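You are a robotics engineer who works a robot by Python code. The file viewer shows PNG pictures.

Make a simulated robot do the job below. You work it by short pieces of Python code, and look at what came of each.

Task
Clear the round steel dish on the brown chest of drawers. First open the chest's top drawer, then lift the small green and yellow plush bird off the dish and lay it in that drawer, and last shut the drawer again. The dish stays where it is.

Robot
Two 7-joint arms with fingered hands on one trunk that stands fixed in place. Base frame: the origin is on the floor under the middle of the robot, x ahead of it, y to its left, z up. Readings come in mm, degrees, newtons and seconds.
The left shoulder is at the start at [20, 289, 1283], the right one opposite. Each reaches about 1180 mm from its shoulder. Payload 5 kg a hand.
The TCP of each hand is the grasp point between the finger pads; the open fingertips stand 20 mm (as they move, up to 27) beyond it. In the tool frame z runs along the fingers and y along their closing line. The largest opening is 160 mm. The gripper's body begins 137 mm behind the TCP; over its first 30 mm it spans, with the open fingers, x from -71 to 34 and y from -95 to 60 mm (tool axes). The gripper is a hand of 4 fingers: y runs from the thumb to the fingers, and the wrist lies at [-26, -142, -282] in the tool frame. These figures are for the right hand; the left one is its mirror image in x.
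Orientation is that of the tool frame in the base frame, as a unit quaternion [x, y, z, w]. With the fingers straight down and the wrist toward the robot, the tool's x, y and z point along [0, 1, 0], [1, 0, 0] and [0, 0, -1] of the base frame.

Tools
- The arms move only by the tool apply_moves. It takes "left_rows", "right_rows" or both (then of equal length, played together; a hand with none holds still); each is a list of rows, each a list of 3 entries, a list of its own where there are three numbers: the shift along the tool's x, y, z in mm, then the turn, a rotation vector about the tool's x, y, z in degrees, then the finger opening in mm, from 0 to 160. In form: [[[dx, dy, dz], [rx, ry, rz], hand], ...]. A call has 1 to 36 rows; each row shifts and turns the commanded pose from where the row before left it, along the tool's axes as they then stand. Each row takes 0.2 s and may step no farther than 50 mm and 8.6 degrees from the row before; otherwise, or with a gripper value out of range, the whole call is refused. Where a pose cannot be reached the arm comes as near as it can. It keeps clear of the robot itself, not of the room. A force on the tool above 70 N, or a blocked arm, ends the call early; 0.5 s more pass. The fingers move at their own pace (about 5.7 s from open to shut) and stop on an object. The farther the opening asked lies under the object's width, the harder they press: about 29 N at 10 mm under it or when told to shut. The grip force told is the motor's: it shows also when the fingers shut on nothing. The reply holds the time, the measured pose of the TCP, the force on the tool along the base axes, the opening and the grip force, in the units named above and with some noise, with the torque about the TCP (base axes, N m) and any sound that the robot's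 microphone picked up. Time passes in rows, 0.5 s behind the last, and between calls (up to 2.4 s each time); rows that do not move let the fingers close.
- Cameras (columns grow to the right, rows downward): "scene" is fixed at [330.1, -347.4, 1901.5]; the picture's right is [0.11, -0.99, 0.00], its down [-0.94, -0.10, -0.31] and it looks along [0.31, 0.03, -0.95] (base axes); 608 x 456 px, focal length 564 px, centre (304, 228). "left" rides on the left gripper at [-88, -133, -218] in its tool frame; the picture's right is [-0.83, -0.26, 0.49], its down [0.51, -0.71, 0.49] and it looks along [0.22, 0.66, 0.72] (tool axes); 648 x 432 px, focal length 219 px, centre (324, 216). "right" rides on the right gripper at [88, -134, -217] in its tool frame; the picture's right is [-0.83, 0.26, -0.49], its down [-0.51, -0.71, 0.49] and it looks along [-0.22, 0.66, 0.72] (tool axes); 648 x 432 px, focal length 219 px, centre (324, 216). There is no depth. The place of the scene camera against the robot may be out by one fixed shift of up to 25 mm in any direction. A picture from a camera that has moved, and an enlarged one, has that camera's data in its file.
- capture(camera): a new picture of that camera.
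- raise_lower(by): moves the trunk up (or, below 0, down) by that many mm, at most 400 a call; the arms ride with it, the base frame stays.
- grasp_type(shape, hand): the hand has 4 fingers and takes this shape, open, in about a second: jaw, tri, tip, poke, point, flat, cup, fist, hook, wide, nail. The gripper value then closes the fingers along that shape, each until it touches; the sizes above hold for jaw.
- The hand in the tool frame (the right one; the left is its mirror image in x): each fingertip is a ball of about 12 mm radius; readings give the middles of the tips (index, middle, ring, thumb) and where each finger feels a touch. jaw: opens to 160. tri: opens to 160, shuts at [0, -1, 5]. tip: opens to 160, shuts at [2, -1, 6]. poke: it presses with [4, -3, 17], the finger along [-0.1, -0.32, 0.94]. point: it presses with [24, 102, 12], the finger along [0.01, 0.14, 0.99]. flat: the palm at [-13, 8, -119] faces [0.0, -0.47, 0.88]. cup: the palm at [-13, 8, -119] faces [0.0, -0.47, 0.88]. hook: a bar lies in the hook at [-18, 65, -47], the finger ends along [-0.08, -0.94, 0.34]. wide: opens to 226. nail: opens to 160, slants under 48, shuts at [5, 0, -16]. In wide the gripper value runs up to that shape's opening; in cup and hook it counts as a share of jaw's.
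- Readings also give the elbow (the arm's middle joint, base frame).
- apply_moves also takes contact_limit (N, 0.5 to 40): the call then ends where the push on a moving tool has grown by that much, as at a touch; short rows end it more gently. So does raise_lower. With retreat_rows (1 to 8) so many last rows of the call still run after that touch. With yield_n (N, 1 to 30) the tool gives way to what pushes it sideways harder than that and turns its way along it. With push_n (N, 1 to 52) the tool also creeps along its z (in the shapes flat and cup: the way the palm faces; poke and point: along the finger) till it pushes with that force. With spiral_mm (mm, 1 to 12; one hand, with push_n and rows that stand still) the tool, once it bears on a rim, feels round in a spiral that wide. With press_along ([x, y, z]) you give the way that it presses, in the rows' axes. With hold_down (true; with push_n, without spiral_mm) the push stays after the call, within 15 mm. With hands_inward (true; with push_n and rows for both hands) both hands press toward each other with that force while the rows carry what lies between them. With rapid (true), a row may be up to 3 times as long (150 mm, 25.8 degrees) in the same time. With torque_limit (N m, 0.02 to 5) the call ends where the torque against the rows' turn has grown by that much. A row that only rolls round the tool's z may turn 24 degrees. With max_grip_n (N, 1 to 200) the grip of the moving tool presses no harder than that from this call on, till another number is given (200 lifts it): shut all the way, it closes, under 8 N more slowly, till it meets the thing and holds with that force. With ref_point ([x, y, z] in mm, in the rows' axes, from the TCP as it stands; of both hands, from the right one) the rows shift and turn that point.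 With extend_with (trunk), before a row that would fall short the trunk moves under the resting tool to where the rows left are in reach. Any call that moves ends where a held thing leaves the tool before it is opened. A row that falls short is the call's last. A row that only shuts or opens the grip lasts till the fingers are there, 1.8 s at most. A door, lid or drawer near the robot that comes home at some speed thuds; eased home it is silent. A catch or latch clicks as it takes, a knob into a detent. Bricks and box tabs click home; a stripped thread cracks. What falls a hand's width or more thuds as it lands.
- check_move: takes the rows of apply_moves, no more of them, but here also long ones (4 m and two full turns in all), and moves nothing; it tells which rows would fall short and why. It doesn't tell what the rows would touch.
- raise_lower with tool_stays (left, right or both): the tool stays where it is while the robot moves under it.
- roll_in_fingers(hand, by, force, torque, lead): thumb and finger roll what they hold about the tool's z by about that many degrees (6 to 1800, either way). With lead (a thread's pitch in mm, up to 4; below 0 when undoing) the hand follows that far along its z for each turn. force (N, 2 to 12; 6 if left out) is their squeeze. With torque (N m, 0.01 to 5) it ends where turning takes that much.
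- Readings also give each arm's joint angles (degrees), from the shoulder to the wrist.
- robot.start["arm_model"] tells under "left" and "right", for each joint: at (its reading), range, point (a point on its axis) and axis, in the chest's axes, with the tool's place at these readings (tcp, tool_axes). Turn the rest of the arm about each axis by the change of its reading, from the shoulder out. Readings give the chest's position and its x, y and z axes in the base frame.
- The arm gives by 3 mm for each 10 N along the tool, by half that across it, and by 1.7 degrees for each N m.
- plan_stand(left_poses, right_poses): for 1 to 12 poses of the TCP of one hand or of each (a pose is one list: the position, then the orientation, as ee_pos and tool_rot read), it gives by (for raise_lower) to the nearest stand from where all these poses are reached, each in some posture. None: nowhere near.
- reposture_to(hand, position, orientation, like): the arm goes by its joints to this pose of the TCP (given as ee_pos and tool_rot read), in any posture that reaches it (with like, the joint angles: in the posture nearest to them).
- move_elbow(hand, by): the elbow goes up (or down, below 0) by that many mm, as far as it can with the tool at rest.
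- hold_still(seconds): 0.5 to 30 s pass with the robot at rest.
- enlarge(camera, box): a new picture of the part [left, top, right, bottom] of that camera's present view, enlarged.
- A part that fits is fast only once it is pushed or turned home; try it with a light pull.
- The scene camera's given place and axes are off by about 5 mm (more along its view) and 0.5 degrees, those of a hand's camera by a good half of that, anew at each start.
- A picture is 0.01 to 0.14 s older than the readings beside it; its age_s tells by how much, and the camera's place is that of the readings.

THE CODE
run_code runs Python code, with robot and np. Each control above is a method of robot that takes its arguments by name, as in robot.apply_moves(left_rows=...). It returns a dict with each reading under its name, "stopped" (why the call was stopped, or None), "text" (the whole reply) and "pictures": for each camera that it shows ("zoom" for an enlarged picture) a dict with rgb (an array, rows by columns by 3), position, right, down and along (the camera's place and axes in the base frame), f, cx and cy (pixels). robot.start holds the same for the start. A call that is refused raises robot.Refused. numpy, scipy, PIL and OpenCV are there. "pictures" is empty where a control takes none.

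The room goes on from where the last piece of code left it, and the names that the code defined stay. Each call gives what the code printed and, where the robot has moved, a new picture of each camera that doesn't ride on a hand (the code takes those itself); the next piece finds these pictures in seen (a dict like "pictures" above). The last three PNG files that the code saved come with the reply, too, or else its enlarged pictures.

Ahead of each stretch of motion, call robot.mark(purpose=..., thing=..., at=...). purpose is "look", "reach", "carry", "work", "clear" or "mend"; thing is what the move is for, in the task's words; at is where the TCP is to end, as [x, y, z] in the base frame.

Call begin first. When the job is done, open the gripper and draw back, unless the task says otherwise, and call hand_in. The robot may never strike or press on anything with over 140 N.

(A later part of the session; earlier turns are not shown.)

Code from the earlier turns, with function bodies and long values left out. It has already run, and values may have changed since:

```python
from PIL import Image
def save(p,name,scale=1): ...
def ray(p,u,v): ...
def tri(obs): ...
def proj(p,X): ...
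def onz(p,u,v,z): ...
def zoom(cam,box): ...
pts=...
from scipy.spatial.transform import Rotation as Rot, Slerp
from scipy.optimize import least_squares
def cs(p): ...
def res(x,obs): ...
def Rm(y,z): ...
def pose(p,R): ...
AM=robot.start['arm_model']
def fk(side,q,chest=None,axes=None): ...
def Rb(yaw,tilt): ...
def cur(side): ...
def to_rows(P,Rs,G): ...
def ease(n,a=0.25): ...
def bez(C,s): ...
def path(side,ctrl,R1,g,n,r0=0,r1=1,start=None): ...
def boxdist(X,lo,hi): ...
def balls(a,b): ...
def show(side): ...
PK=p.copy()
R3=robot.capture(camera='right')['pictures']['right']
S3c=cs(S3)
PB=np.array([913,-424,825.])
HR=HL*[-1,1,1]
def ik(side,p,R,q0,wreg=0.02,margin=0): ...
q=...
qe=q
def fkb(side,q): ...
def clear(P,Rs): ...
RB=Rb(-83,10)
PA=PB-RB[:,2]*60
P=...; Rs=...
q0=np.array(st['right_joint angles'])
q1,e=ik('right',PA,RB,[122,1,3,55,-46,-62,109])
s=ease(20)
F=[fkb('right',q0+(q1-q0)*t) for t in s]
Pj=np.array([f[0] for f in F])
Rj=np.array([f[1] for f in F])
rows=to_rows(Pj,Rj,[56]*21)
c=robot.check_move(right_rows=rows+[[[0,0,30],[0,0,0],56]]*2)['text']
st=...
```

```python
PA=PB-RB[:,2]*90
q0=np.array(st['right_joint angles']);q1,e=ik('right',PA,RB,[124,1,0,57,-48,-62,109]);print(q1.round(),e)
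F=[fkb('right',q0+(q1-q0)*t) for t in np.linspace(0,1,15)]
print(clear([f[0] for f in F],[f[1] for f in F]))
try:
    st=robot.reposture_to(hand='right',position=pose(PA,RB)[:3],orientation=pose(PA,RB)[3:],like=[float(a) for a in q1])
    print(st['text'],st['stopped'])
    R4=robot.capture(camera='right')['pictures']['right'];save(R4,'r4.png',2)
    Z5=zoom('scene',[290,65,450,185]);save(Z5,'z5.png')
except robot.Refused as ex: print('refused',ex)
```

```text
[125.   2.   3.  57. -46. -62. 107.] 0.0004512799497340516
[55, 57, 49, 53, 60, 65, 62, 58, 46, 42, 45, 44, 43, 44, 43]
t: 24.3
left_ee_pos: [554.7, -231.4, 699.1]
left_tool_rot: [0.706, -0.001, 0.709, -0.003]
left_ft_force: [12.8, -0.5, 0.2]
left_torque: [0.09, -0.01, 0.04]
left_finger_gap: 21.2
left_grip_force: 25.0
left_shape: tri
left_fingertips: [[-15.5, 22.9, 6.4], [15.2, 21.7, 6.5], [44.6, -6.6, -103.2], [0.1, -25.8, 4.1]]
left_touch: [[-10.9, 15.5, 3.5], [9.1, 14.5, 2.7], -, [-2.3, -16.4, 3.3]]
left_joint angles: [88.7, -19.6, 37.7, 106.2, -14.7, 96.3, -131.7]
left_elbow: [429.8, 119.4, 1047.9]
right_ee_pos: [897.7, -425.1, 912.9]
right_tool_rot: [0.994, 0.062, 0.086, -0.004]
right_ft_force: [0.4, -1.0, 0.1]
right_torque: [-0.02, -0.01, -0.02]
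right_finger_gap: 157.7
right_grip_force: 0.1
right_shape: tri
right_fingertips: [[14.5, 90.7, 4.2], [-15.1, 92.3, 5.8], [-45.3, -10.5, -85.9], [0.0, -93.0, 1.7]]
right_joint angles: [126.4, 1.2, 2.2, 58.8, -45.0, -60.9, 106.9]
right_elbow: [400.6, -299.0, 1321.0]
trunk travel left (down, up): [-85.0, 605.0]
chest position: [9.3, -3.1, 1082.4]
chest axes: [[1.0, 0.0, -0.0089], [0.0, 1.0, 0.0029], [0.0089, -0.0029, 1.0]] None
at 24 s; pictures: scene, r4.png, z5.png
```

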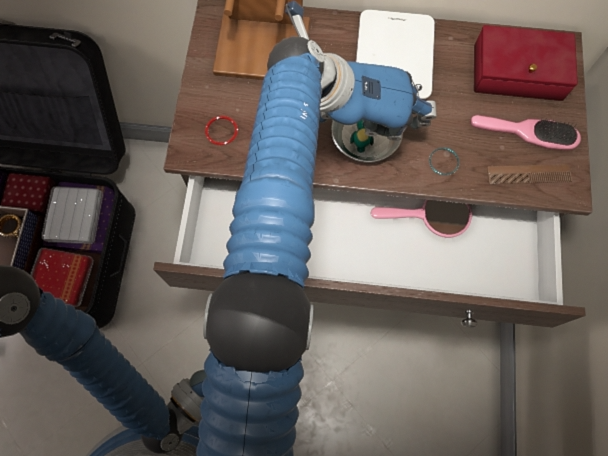

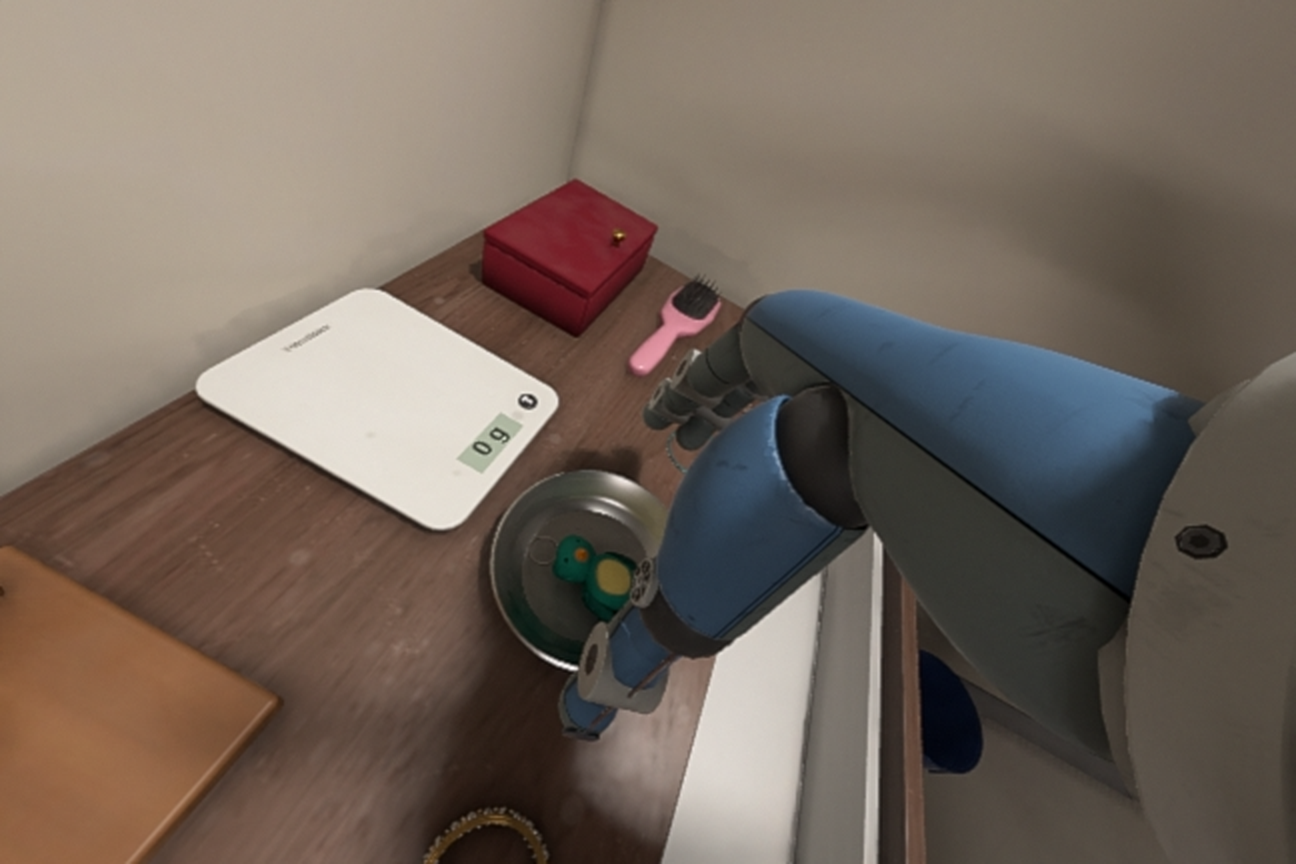

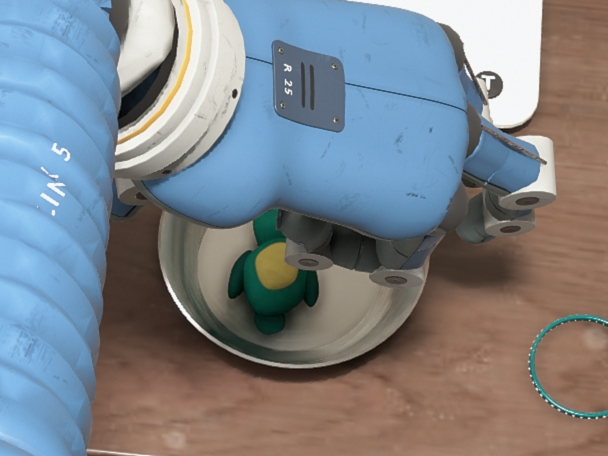

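```python
ZR5=zoom('right',[215,190,425,330]);
from PIL import ImageDraw
LM={k:tri([(cs(o[0][0]),)+o[0][1:]]+o[1:])[0] for k,o in pts.items()}
def overlay(z,Xs,name,sc=2):
    im=Image.fromarray(np.clip((z['rgb']/255.)**0.7*255,0,255).astype('uint8'));im=im.resize((im.width*sc,im.height*sc),Image.LANCZOS);d=ImageDraw.Draw(im)
    for X in Xs:
        u,v=proj(z,X)*sc;d.ellipse([u-2,v-2,u+2,v+2],fill='red')
    im.save(name)
def rballs():
    p,R=cur('right');B=np.array(st['right_fingertips']);B[:2,1]-=3;B[3,1]+=3;B[:,2]+=3;return B@R.T+p
rimP=[[915+75.7*np.cos(a),-428.5+75.7*np.sin(a),829] for a in np.linspace(0,2*np.pi,37)]
keys=['eyeL','eyeR','belly','tail','wingLtip','wingRtip']
overlay(ZR5,[LM[k] for k in keys]+rimP+list(rballs()),'a.png')
overlay(cs(Z5),[LM[k] for k in keys]+rimP+list(rballs()),'b.png')
print({k:(proj(ZR5,LM[k])*2).round() for k in keys},[(proj(ZR5,b)*2).round() for b in rballs()])
```

```text
{'eyeL': array([407., 558.]), 'eyeR': array([443., 497.]), 'belly': array([554., 606.]), 'tail': array([617., 684.]), 'wingLtip': array([545., 741.]), 'wingRtip': array([622., 578.])} [array([707., 120.]), array([806., 181.]), array([1176.,  464.]), array([514., 961.])]
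at 24 s; pictures: a.png, b.png
```

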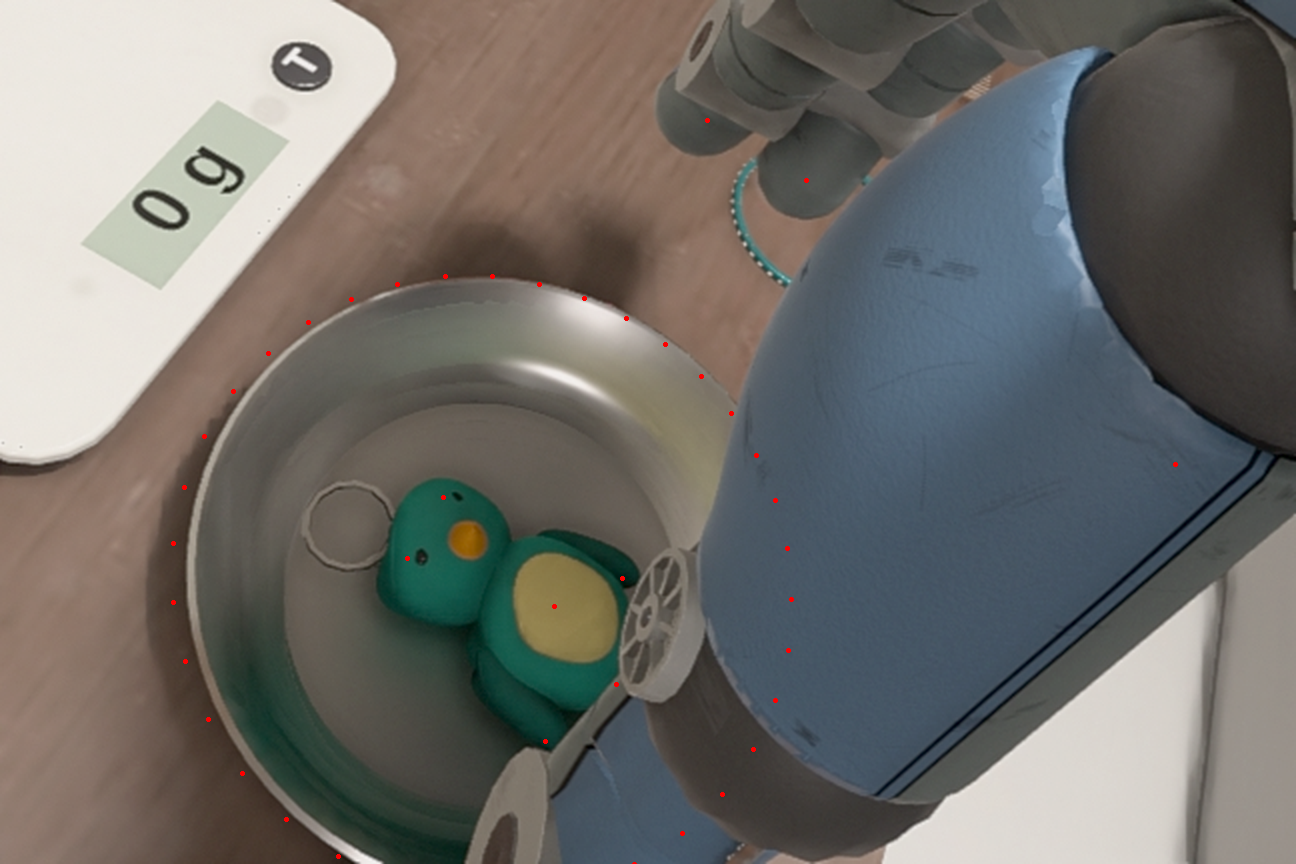

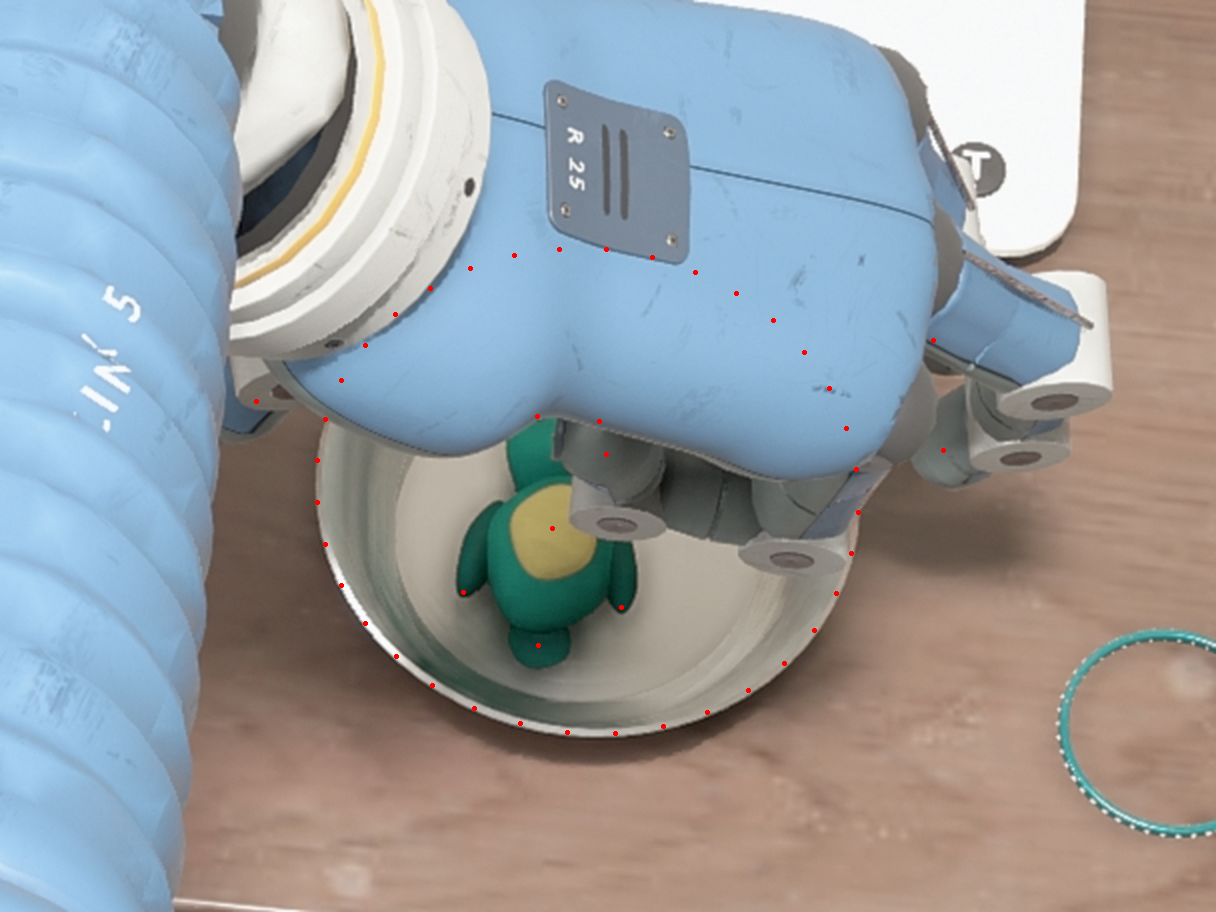

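```python
PB=np.array([909.5,-424,824.5])
robot.mark(purpose='reach',thing='small green and yellow plush bird',at=list(PB))
p,R=cur('right');M=PB-RB[:,2]*31
P=np.vstack([np.linspace(p,M,18),np.linspace(M,PB,10)[1:]])
Rs=Slerp([0,1],Rot.from_matrix([R,RB]))(np.clip(np.arange(len(P))/12,0,1)).as_matrix()
st=robot.apply_moves(right_rows=to_rows(P,Rs,[55]*len(P)),contact_limit=3)
show('right')
ZR6=zoom('right',[215,190,425,330]);overlay(ZR6,list(rballs()),'a.png')
Z6=zoom('scene',[310,85,430,175]);overlay(cs(Z6),list(rballs()),'b.png')
```

```text
t: 30.3
right_ee_pos: [908.4, -424.5, 829.7]
right_tool_rot: [0.994, 0.062, 0.086, -0.003]
right_ft_force: [-0.1, 0.7, 0.3]
right_torque: [-0.05, 0.01, -0.01]
right_finger_gap: 53.7
right_grip_force: 0.0
right_shape: tri
right_fingertips: [[15.1, 39.6, 6.8], [-15.4, 38.3, 6.9], [-45.1, -11.0, -87.0], [0.7, -42.1, 5.2]]
right_touch: [-, [-22.4, 36.7, 19.9], -, -]
right_joint angles: [119.4, -0.1, -0.1, 57.0, -44.5, -56.3, 110.1]
right_elbow: [424.5, -290.4, 1270.1]
right joints allow a turn about the tool's z of: [20.0, -80.0]
trunk travel left (down, up): [-85.0, 605.0]
stopped in row 26 (right hand): the force on the tool changed by as much as was asked; the commanded pose now lies on the row's line, as far along as the tool got 
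stopped: stopped in row 26 (right hand): the force on the tool changed by as much as was asked; the commanded pose now lies on the row's line, as far along as the tool got
at 30 s; pictures: scene, a.png, b.png
```

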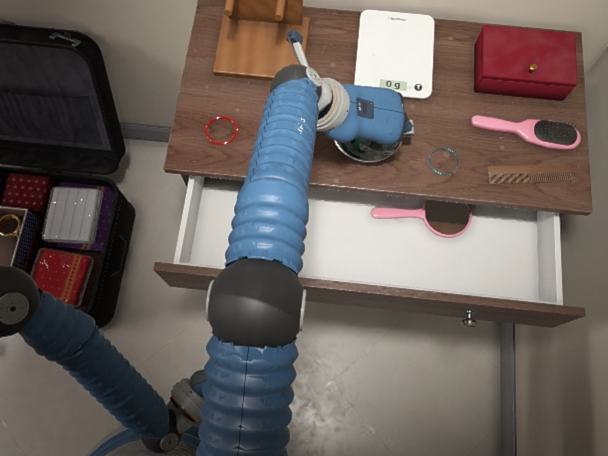

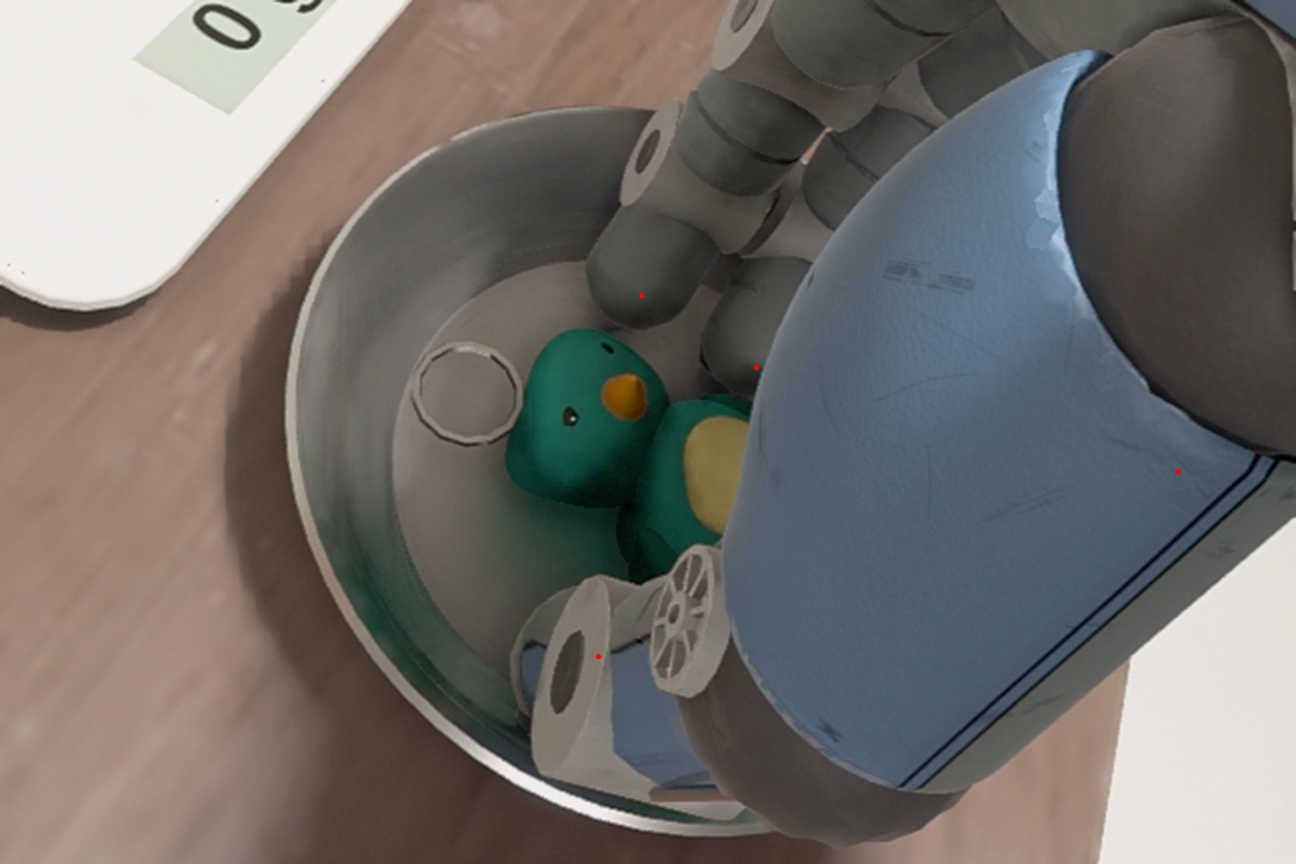

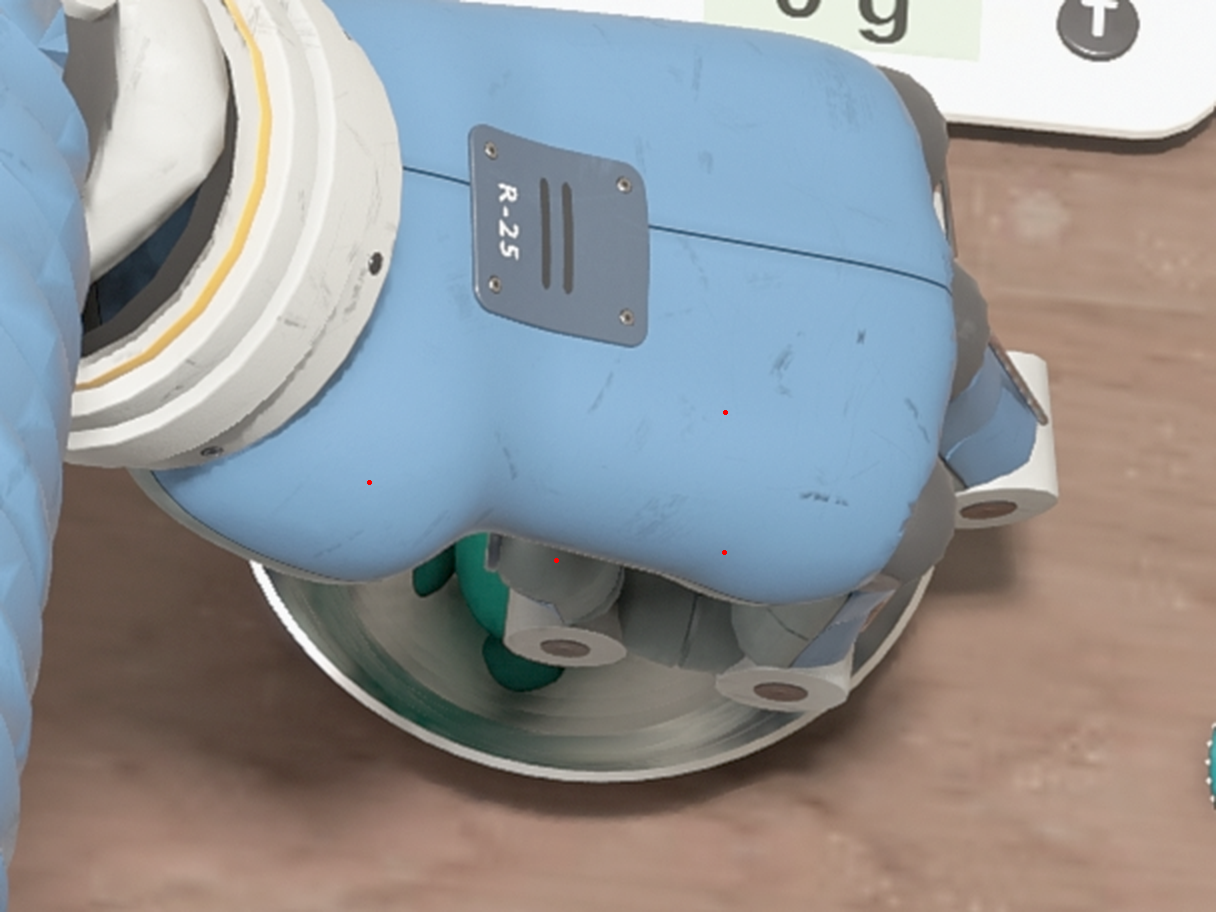

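```python
st=robot.apply_moves(right_rows=[[[0,-2.5,0],[0,0,0],15],[[0,0,0],[0,0,0],12]],max_grip_n=8)
show('right')
ZR7=zoom('right',[215,190,425,330]);overlay(ZR7,[],'a.png')
p,R=cur('right')
RD=Rb(-85,3);PD=np.array([700,-400,705.])
up=p+[-3,0,30]
def carry():
    p,R=cur('right')
    return path('right',[p+[-5,0,110],[800,-412,930],[690,-400,960],[700,-400,860],PD],RD,12,26,r0=0.1,r1=0.7)
P,Rs,G=carry()
for a in P[::2]:print(a.round())
print(clear(P,Rs))
print(robot.check_move(right_rows=to_rows(P,Rs,G)+[[[0,0,30],[0,0,0],12]])['text'])
```

```text
t: 32.0
right_ee_pos: [908.1, -423.6, 830.0]
right_tool_rot: [0.994, 0.062, 0.086, -0.004]
right_ft_force: [-0.7, -0.1, 0.5]
right_torque: [-0.01, 0.01, 0.02]
right_finger_gap: 16.7
right_grip_force: 8.3
right_shape: tri
right_fingertips: [[15.3, 18.3, 5.5], [-15.5, 19.8, 5.8], [-44.5, -8.8, -98.7], [-0.2, -24.4, 4.6]]
right_touch: [-, [-23.1, 13.5, 19.7], -, -]
right_joint angles: [119.5, -0.2, 0.0, 57.3, -44.5, -56.2, 110.2]
right_elbow: [424.1, -286.8, 1275.7]
right joints allow a turn about the tool's z of: [20.0, -80.0]
trunk travel left (down, up): [-85.0, 605.0] 
stopped: None
[ 908. -424.  830.]
[ 908. -424.  837.]
[ 904. -423.  857.]
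[ 888. -422.  887.]
[ 852. -418.  913.]
[ 809. -413.  924.]
[ 765. -408.  919.]
[ 728. -404.  895.]
[ 709. -401.  856.]
[ 702. -400.  812.]
[ 700. -400.  767.]
[ 700. -400.  733.]
[ 700. -400.  712.]
[ 700. -400.  705.]
[0, 0, 0, 0, 0, 4, 20, 36, 51, 60, 66, 69, 69, 69, 67, 51, 38, 31, 17, 15, 12, 12, 10, 10, 10, 10, 10]
every row is in reach
right fingertips at the last pose, as now bent (base frame): [[720.0, -413.0, 670.0], [689.0, -417.0, 667.0], [651.0, -392.0, 772.0], [700.0, -371.0, 670.0]]
at 34 s; pictures: scene, a.png
```

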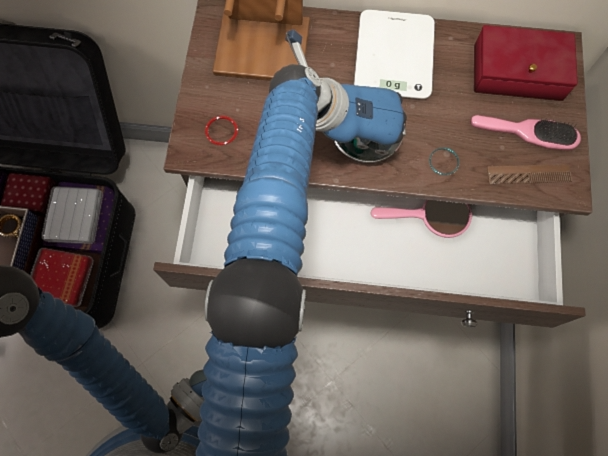

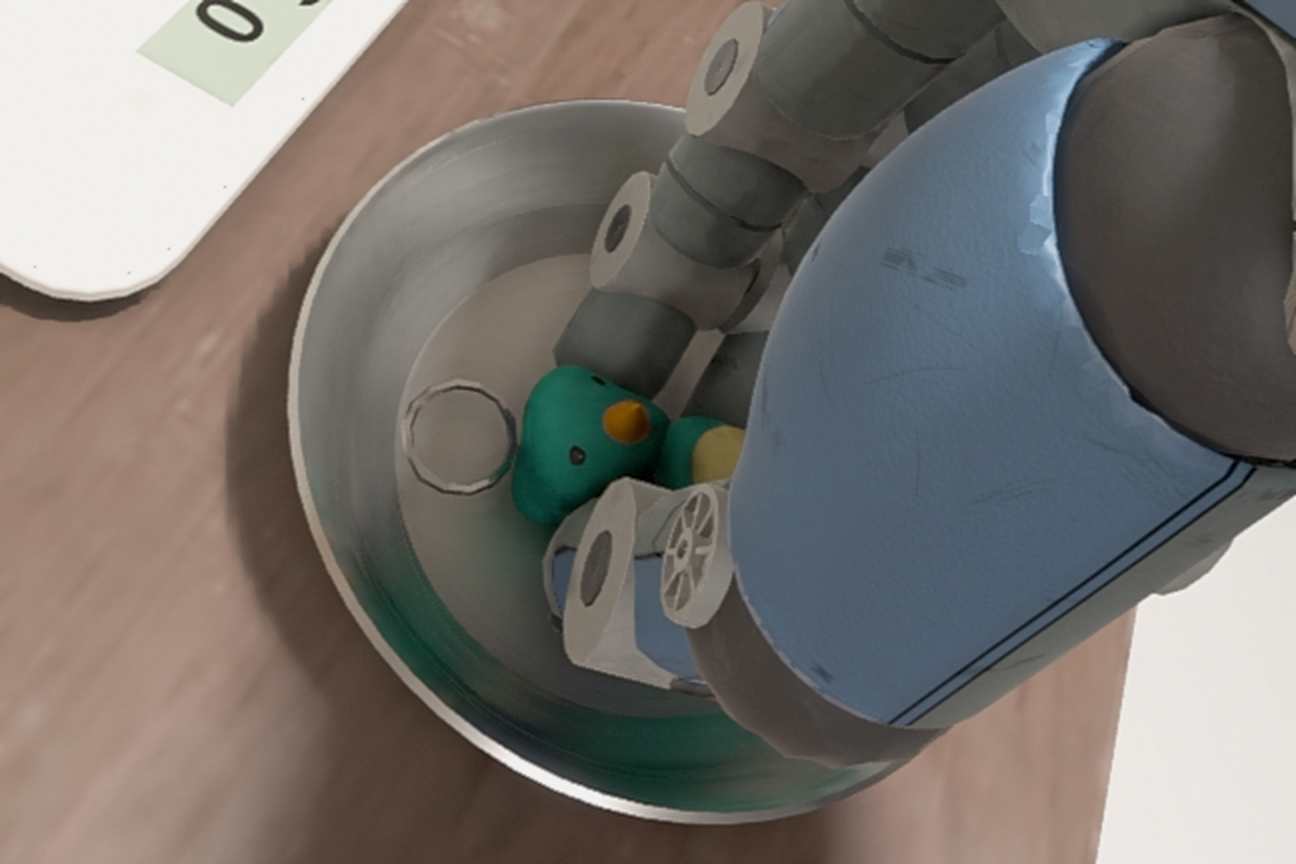

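```python
robot.mark(purpose='carry',thing="plush bird into the top drawer",at=[713,-400,681])
p,R=cur('right');RD=Rb(-85,4);PD=np.array([713,-400,706.])
P,Rs,G=path('right',[p+[-3,0,100],[800,-412,915],[705,-400,945],[713,-400,860],PD],RD,12,24,r0=0.1,r1=0.7)
print(clear(P,Rs));rows=to_rows(P,Rs,G)
c=robot.check_move(right_rows=rows+[[[0,0,30],[0,0,0],12]])['text'];print(c)
if c.startswith('every row'):
    st=robot.apply_moves(right_rows=rows);show('right')
    R8=robot.capture(camera='right')['pictures']['right'];save(R8,'r8.png',2)
    ZR8=zoom('right',[215,190,425,330]);overlay(ZR8,[],'a.png')
```

```text
[0, 0, 0, 0, 0, 7, 23, 37, 47, 55, 59, 56, 57, 55, 37, 22, 21, 23, 24, 24, 23, 23, 23, 23, 23]
every row is in reach
right fingertips at the last pose, as now bent (base frame): [[733.0, -412.0, 671.0], [702.0, -416.0, 669.0], [663.0, -394.0, 776.0], [715.0, -373.0, 671.0]]
t: 40.6
right_ee_pos: [714.3, -396.5, 706.3]
right_tool_rot: [0.999, 0.04, 0.035, -0.005]
right_ft_force: [-0.1, -0.4, -0.4]
right_torque: [-0.02, 0.03, 0.04]
right_finger_gap: 11.3
right_grip_force: 0.8
right_shape: tri
right_fingertips: [[15.7, 17.0, 6.9], [-14.8, 17.8, 7.1], [-45.8, -11.1, -88.4], [0.7, -26.1, 5.8]]
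right_joint angles: [126.6, -8.8, -4.9, 94.3, -48.1, -38.6, 131.3]
right_elbow: [399.1, -223.4, 1319.0]
right joints allow a turn about the tool's z of: [100.0, -30.0]
trunk travel left (down, up): [-85.0, 605.0] 
stopped: None
at 41 s; pictures: scene, r8.png, a.png
```

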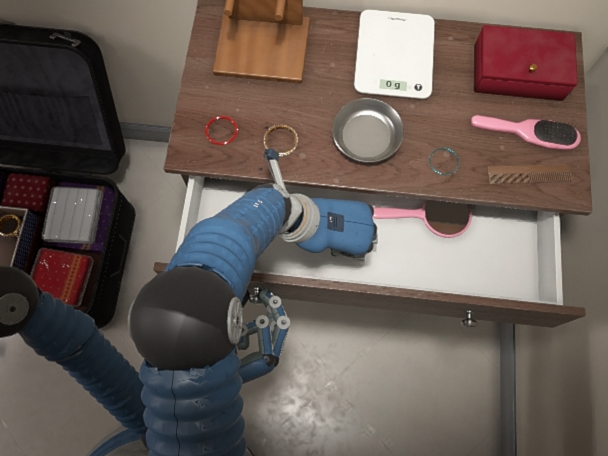

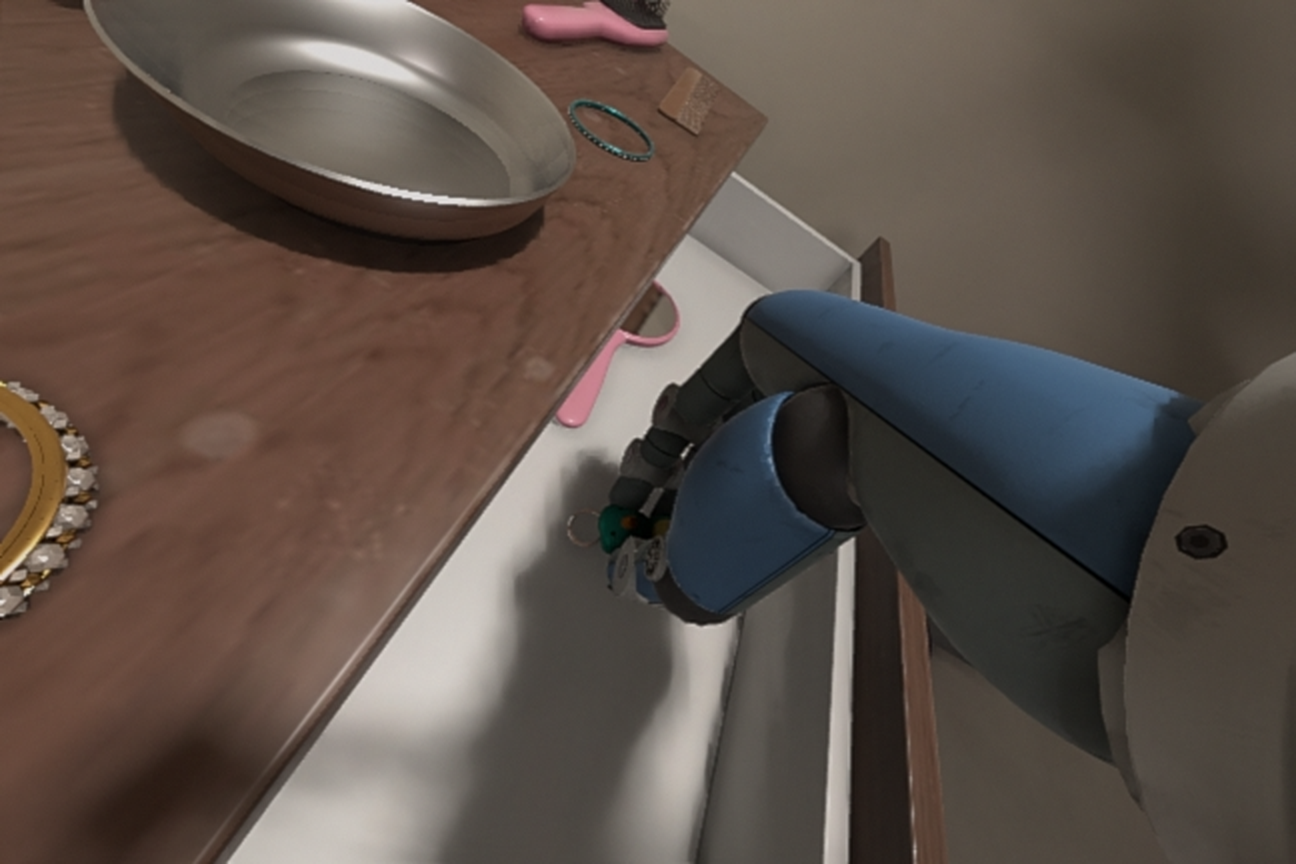

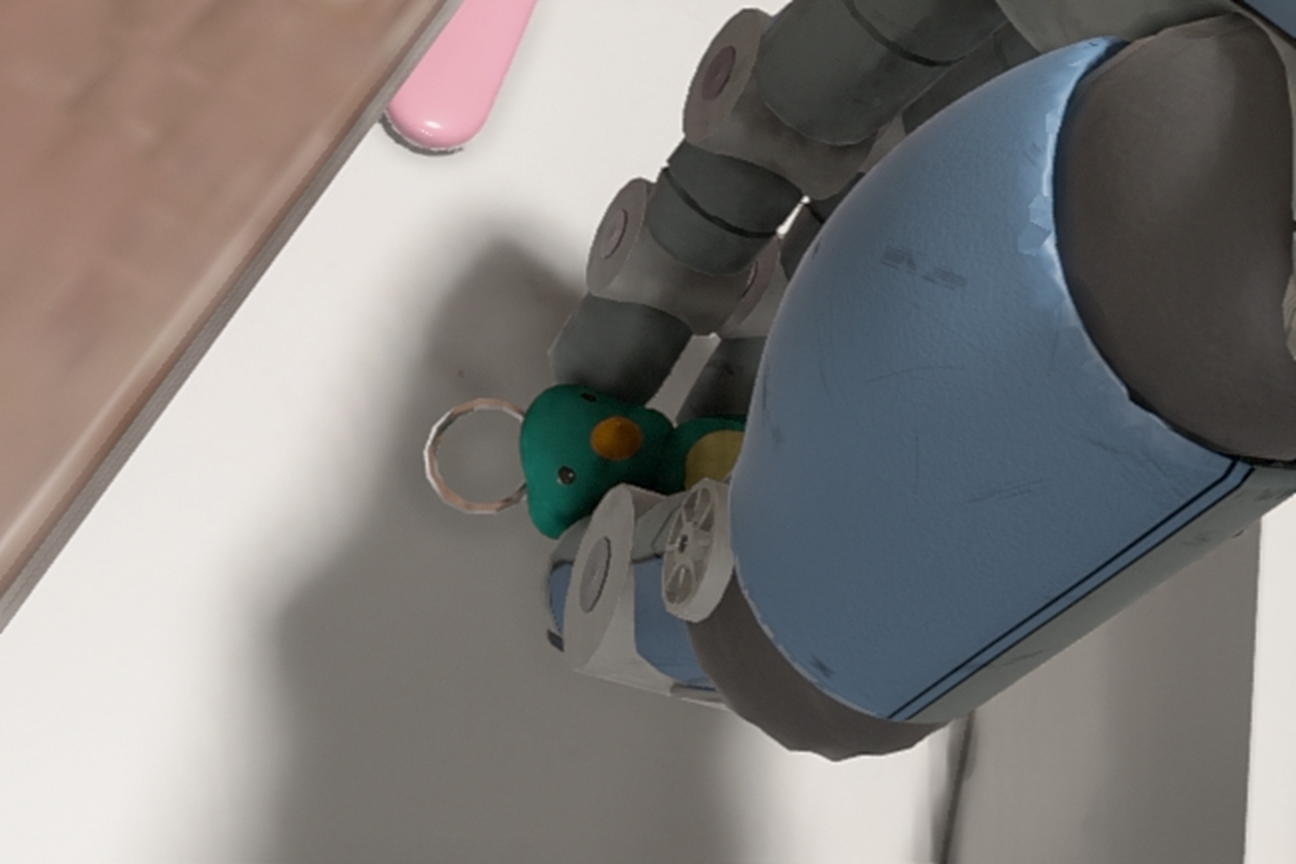

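```python
print(tri([(S3c,748/2,424/2),(R3,516/2,350/2),(ZR8,431/2,125/2)]))
p,R=cur('right')
P=np.linspace(p,p+[0,0,-30],11)
st=robot.apply_moves(right_rows=to_rows(P,[R]*11,[12]*11),contact_limit=2.5);show('right')
ZR9=zoom('right',[215,190,425,330]);overlay(ZR9,[],'a.png')
```

```text
(array([ 793.5, -470.9,  657.5]), [0.4, 0.3, 0.2])
t: 43.3
right_ee_pos: [715.4, -395.4, 676.3]
right_tool_rot: [0.999, 0.04, 0.034, -0.005]
right_ft_force: [-0.7, -0.3, 1.5]
right_torque: [-0.02, 0.02, 0.04]
right_finger_gap: 11.3
right_grip_force: 0.8
right_shape: tri
right_fingertips: [[15.7, 17.0, 6.9], [-14.8, 17.8, 7.1], [-45.8, -11.1, -88.4], [0.7, -26.1, 5.8]]
right_joint angles: [123.3, -9.8, -6.0, 93.1, -48.0, -36.8, 132.8]
right_elbow: [411.1, -214.9, 1296.0]
right joints allow a turn about the tool's z of: [100.0, -30.0]
trunk travel left (down, up): [-85.0, 605.0] 
stopped: None
at 44 s; pictures: scene, a.png
```

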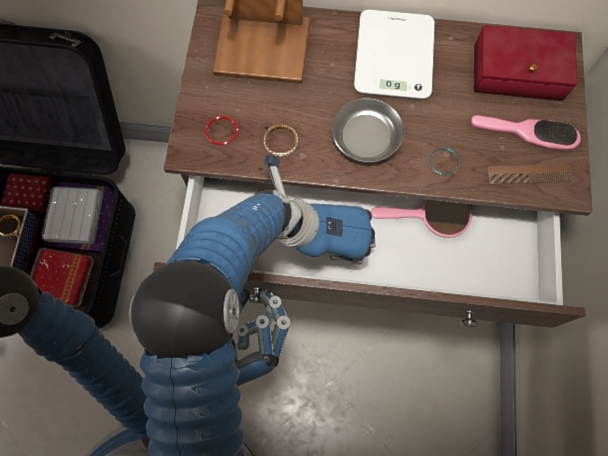

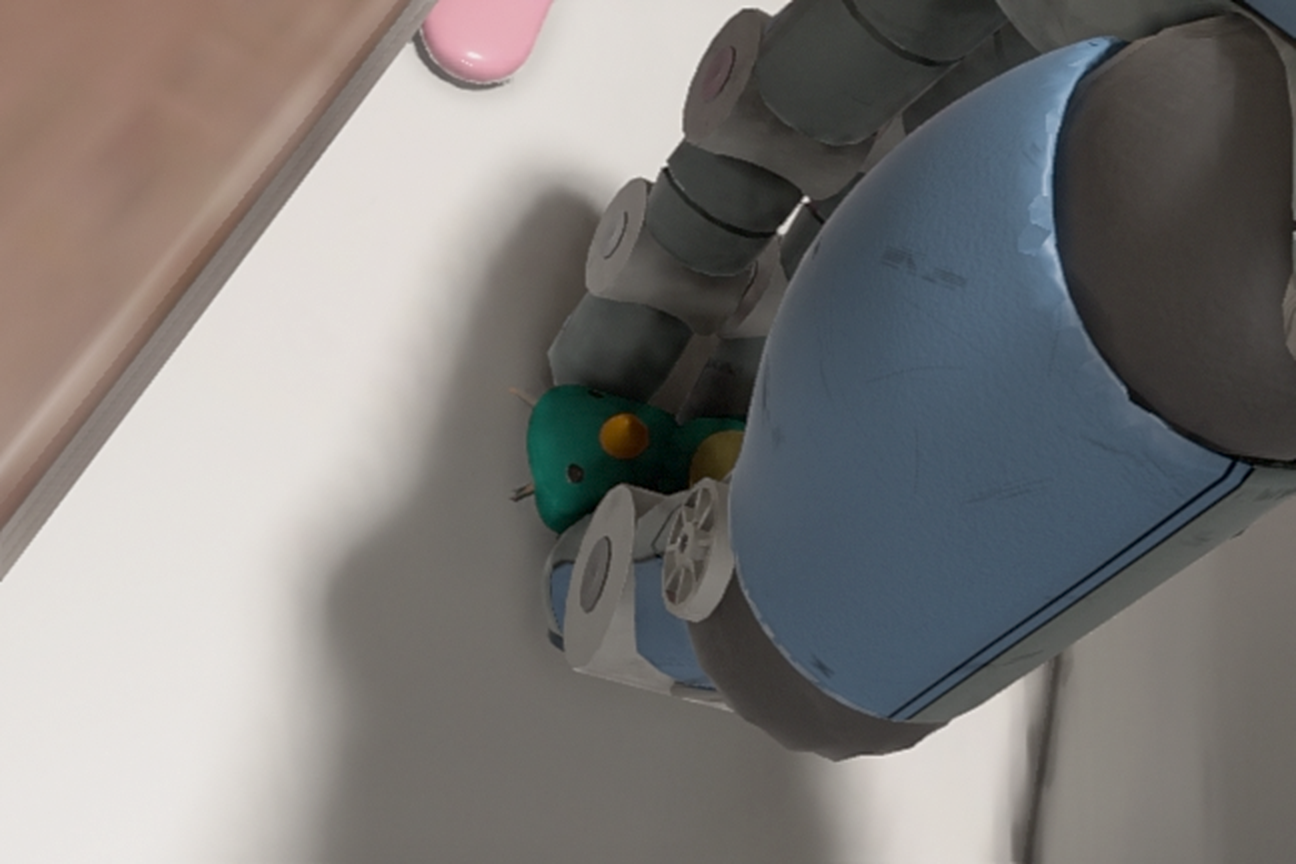

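```python
PE=np.array([705,-500,900.])
robot.mark(purpose='clear',thing="plush bird in the top drawer",at=list(PE))
p,R=cur('right')
P,Rs,G=path('right',[p+[-3,0,130],[708,-400,890],PE],None,60,14)
print(clear(P,Rs))
rows=[[[0,0,0],[0,0,0],60]]+to_rows(P,Rs,G)
c=robot.check_move(right_rows=rows)['text'];print(c)
if c.startswith('every row'):
    st=robot.apply_moves(right_rows=rows);print(st['text'],st['stopped'])
    R10=robot.capture(camera='right')['pictures']['right'];save(R10,'r10.png',2)
    save(zoom('scene',[270,170,430,290]),'z.png')
```

```text
[23, 23, 23, 23, 24, 25, 26, 27, 30, 44, 59, 70, 75, 77, 77]
every row is in reach
right fingertips at the last pose, as now bent (base frame): [[720.0, -516.0, 894.0], [690.0, -520.0, 892.0], [651.0, -495.0, 986.0], [701.0, -475.0, 894.0]]
t: 49.3
left_ee_pos: [554.7, -231.4, 699.2]
left_tool_rot: [0.706, -0.003, 0.708, -0.003]
left_ft_force: [0.9, -1.2, -0.2]
left_torque: [0.04, 0.09, -0.07]
left_finger_gap: 21.5
left_grip_force: 25.0
left_shape: tri
left_fingertips: [[-15.5, 21.8, 6.7], [15.2, 21.7, 6.5], [44.6, -6.6, -103.2], [0.1, -25.8, 4.1]]
left_touch: [[-10.9, 17.9, 7.3], [10.2, 14.8, 3.4], -, [-1.8, -15.9, 2.5]]
left_joint angles: [88.9, -19.5, 37.6, 106.2, -14.6, 95.9, -131.4]
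left_elbow: [435.1, 120.5, 1049.9]
right_ee_pos: [702.4, -499.4, 898.8]
right_tool_rot: [0.999, 0.04, 0.035, -0.005]
right_ft_force: [0.0, -0.2, 0.4]
right_torque: [-0.01, 0.02, -0.01]
right_finger_gap: 58.9
right_grip_force: 0.0
right_shape: tri
right_fingertips: [[15.1, 41.9, 7.0], [-14.2, 42.2, 6.8], [-44.6, -10.8, -86.6], [-1.0, -44.6, 4.9]]
right_joint angles: [144.9, 2.9, -6.2, 95.6, -48.3, -48.3, 113.1]
right_elbow: [306.3, -313.7, 1426.4]
right joints allow a turn about the tool's z of: [110.0, -250.0]
trunk travel left (down, up): [-85.0, 605.0]
chest position: [7.7, -3.8, 1082.6]
chest axes: [[1.0, 0.0, -0.0072], [0.0001, 1.0, 0.0032], [0.0072, -0.0032, 1.0]] None
at 49 s; pictures: scene, r10.png, z.png
```

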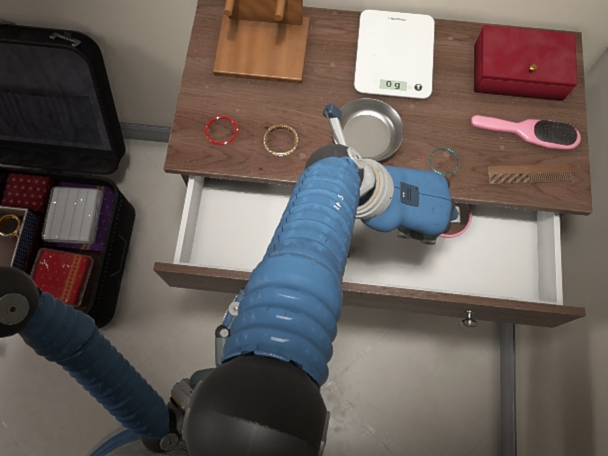

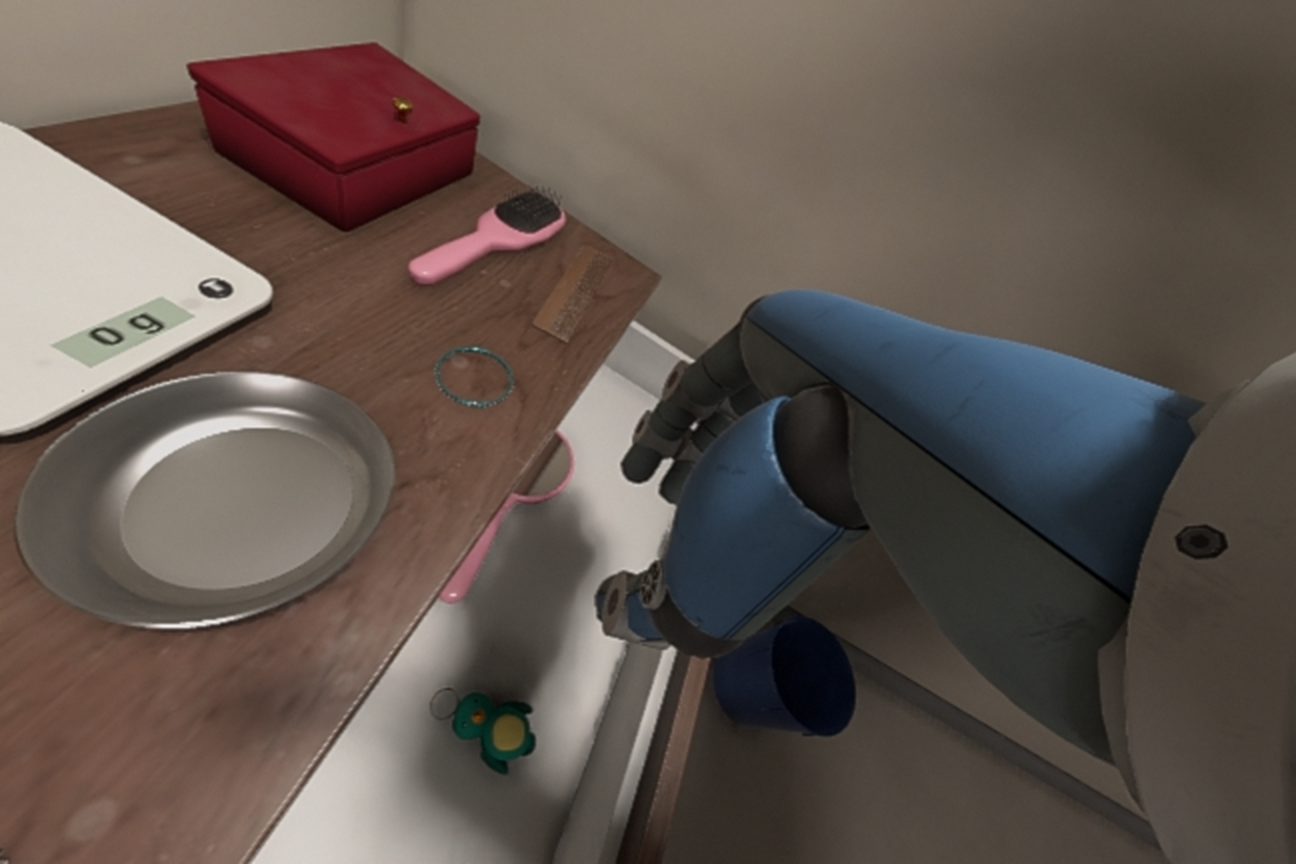

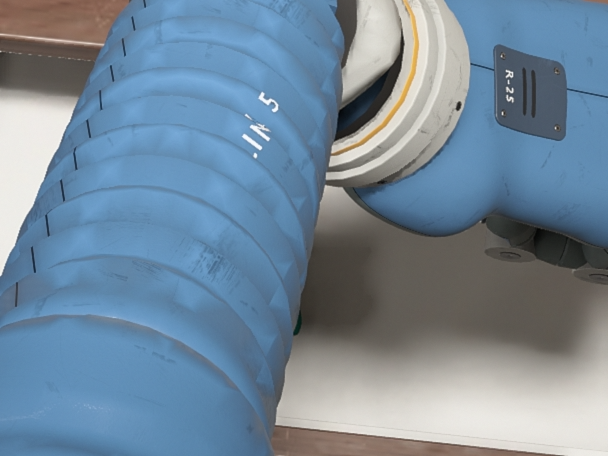

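```python
robot.mark(purpose='work',thing="chest's top drawer (push shut)",at=list(PK))
p,R=cur('left')
P,Rs,G=path('left',[PK+[-1,0,0]],None,5,20)
st=robot.apply_moves(left_rows=to_rows(P,Rs,G),yield_n=8);show('left')
if st['stopped'] is None:
    st=robot.apply_moves(left_rows=[[[0,0,2],[0,0,0],5]]*7,contact_limit=9);show('left')
L11=robot.capture(camera='left')['pictures']['left'];save(L11,'l11.png',2)
save(zoom('scene',[155,155,295,260]),'z.png');save(zoom('scene',[420,185,520,260]),'z3b.png')
```

```text
t: 53.8
left_ee_pos: [773.8, -232.7, 699.0]
left_tool_rot: [0.708, -0.003, 0.707, -0.002]
left_ft_force: [-11.5, 4.5, 3.9]
left_torque: [-0.01, 0.1, 0.09]
left_finger_gap: 21.8
left_grip_force: 25.2
left_shape: tri
left_fingertips: [[-15.5, 22.0, 5.3], [14.8, 20.4, 5.7], [44.6, -6.6, -103.2], [0.1, -25.8, 4.1]]
left_touch: [[-10.7, 19.3, 10.2], [10.1, 13.2, 3.4], -, [-3.0, -19.7, 6.6]]
left_joint angles: [92.4, -16.5, 32.1, 82.0, -17.3, 70.0, -117.2]
left_elbow: [446.0, 147.6, 1071.5]
left joints allow a turn about the tool's z of: [40.0, -80.0]
trunk travel left (down, up): [-85.0, 605.0] 
stopped: None
t: 55.8
left_ee_pos: [779.8, -232.1, 699.3]
left_tool_rot: [0.707, -0.002, 0.707, -0.003]
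left_ft_force: [-3.7, 1.9, 1.1]
left_torque: [0.0, 0.11, 0.05]
left_finger_gap: 21.8
left_grip_force: 25.2
left_shape: tri
left_fingertips: [[-15.5, 22.0, 5.3], [14.8, 20.4, 5.7], [44.6, -6.6, -103.2], [0.2, -26.9, 4.2]]
left_touch: [[-10.9, 17.6, 7.7], [9.9, 12.9, 2.9], -, [-2.6, -19.6, 4.6]]
left_joint angles: [89.2, -12.1, 38.0, 81.1, -21.6, 67.4, -122.8]
left_elbow: [452.2, 176.1, 1049.2]
left joints allow a turn about the tool's z of: [40.0, -80.0]
trunk travel left (down, up): [-85.0, 605.0]
heard: click
stopped in row 7 (left hand): the force on the tool changed by as much as was asked; the commanded pose now lies on the row's line, as far along as the tool got 
stopped: stopped in row 7 (left hand): the force on the tool changed by as much as was asked; the commanded pose now lies on the row's line, as far along as the tool got
at 56 s; pictures: scene, l11.png, z.png, z3b.png
```

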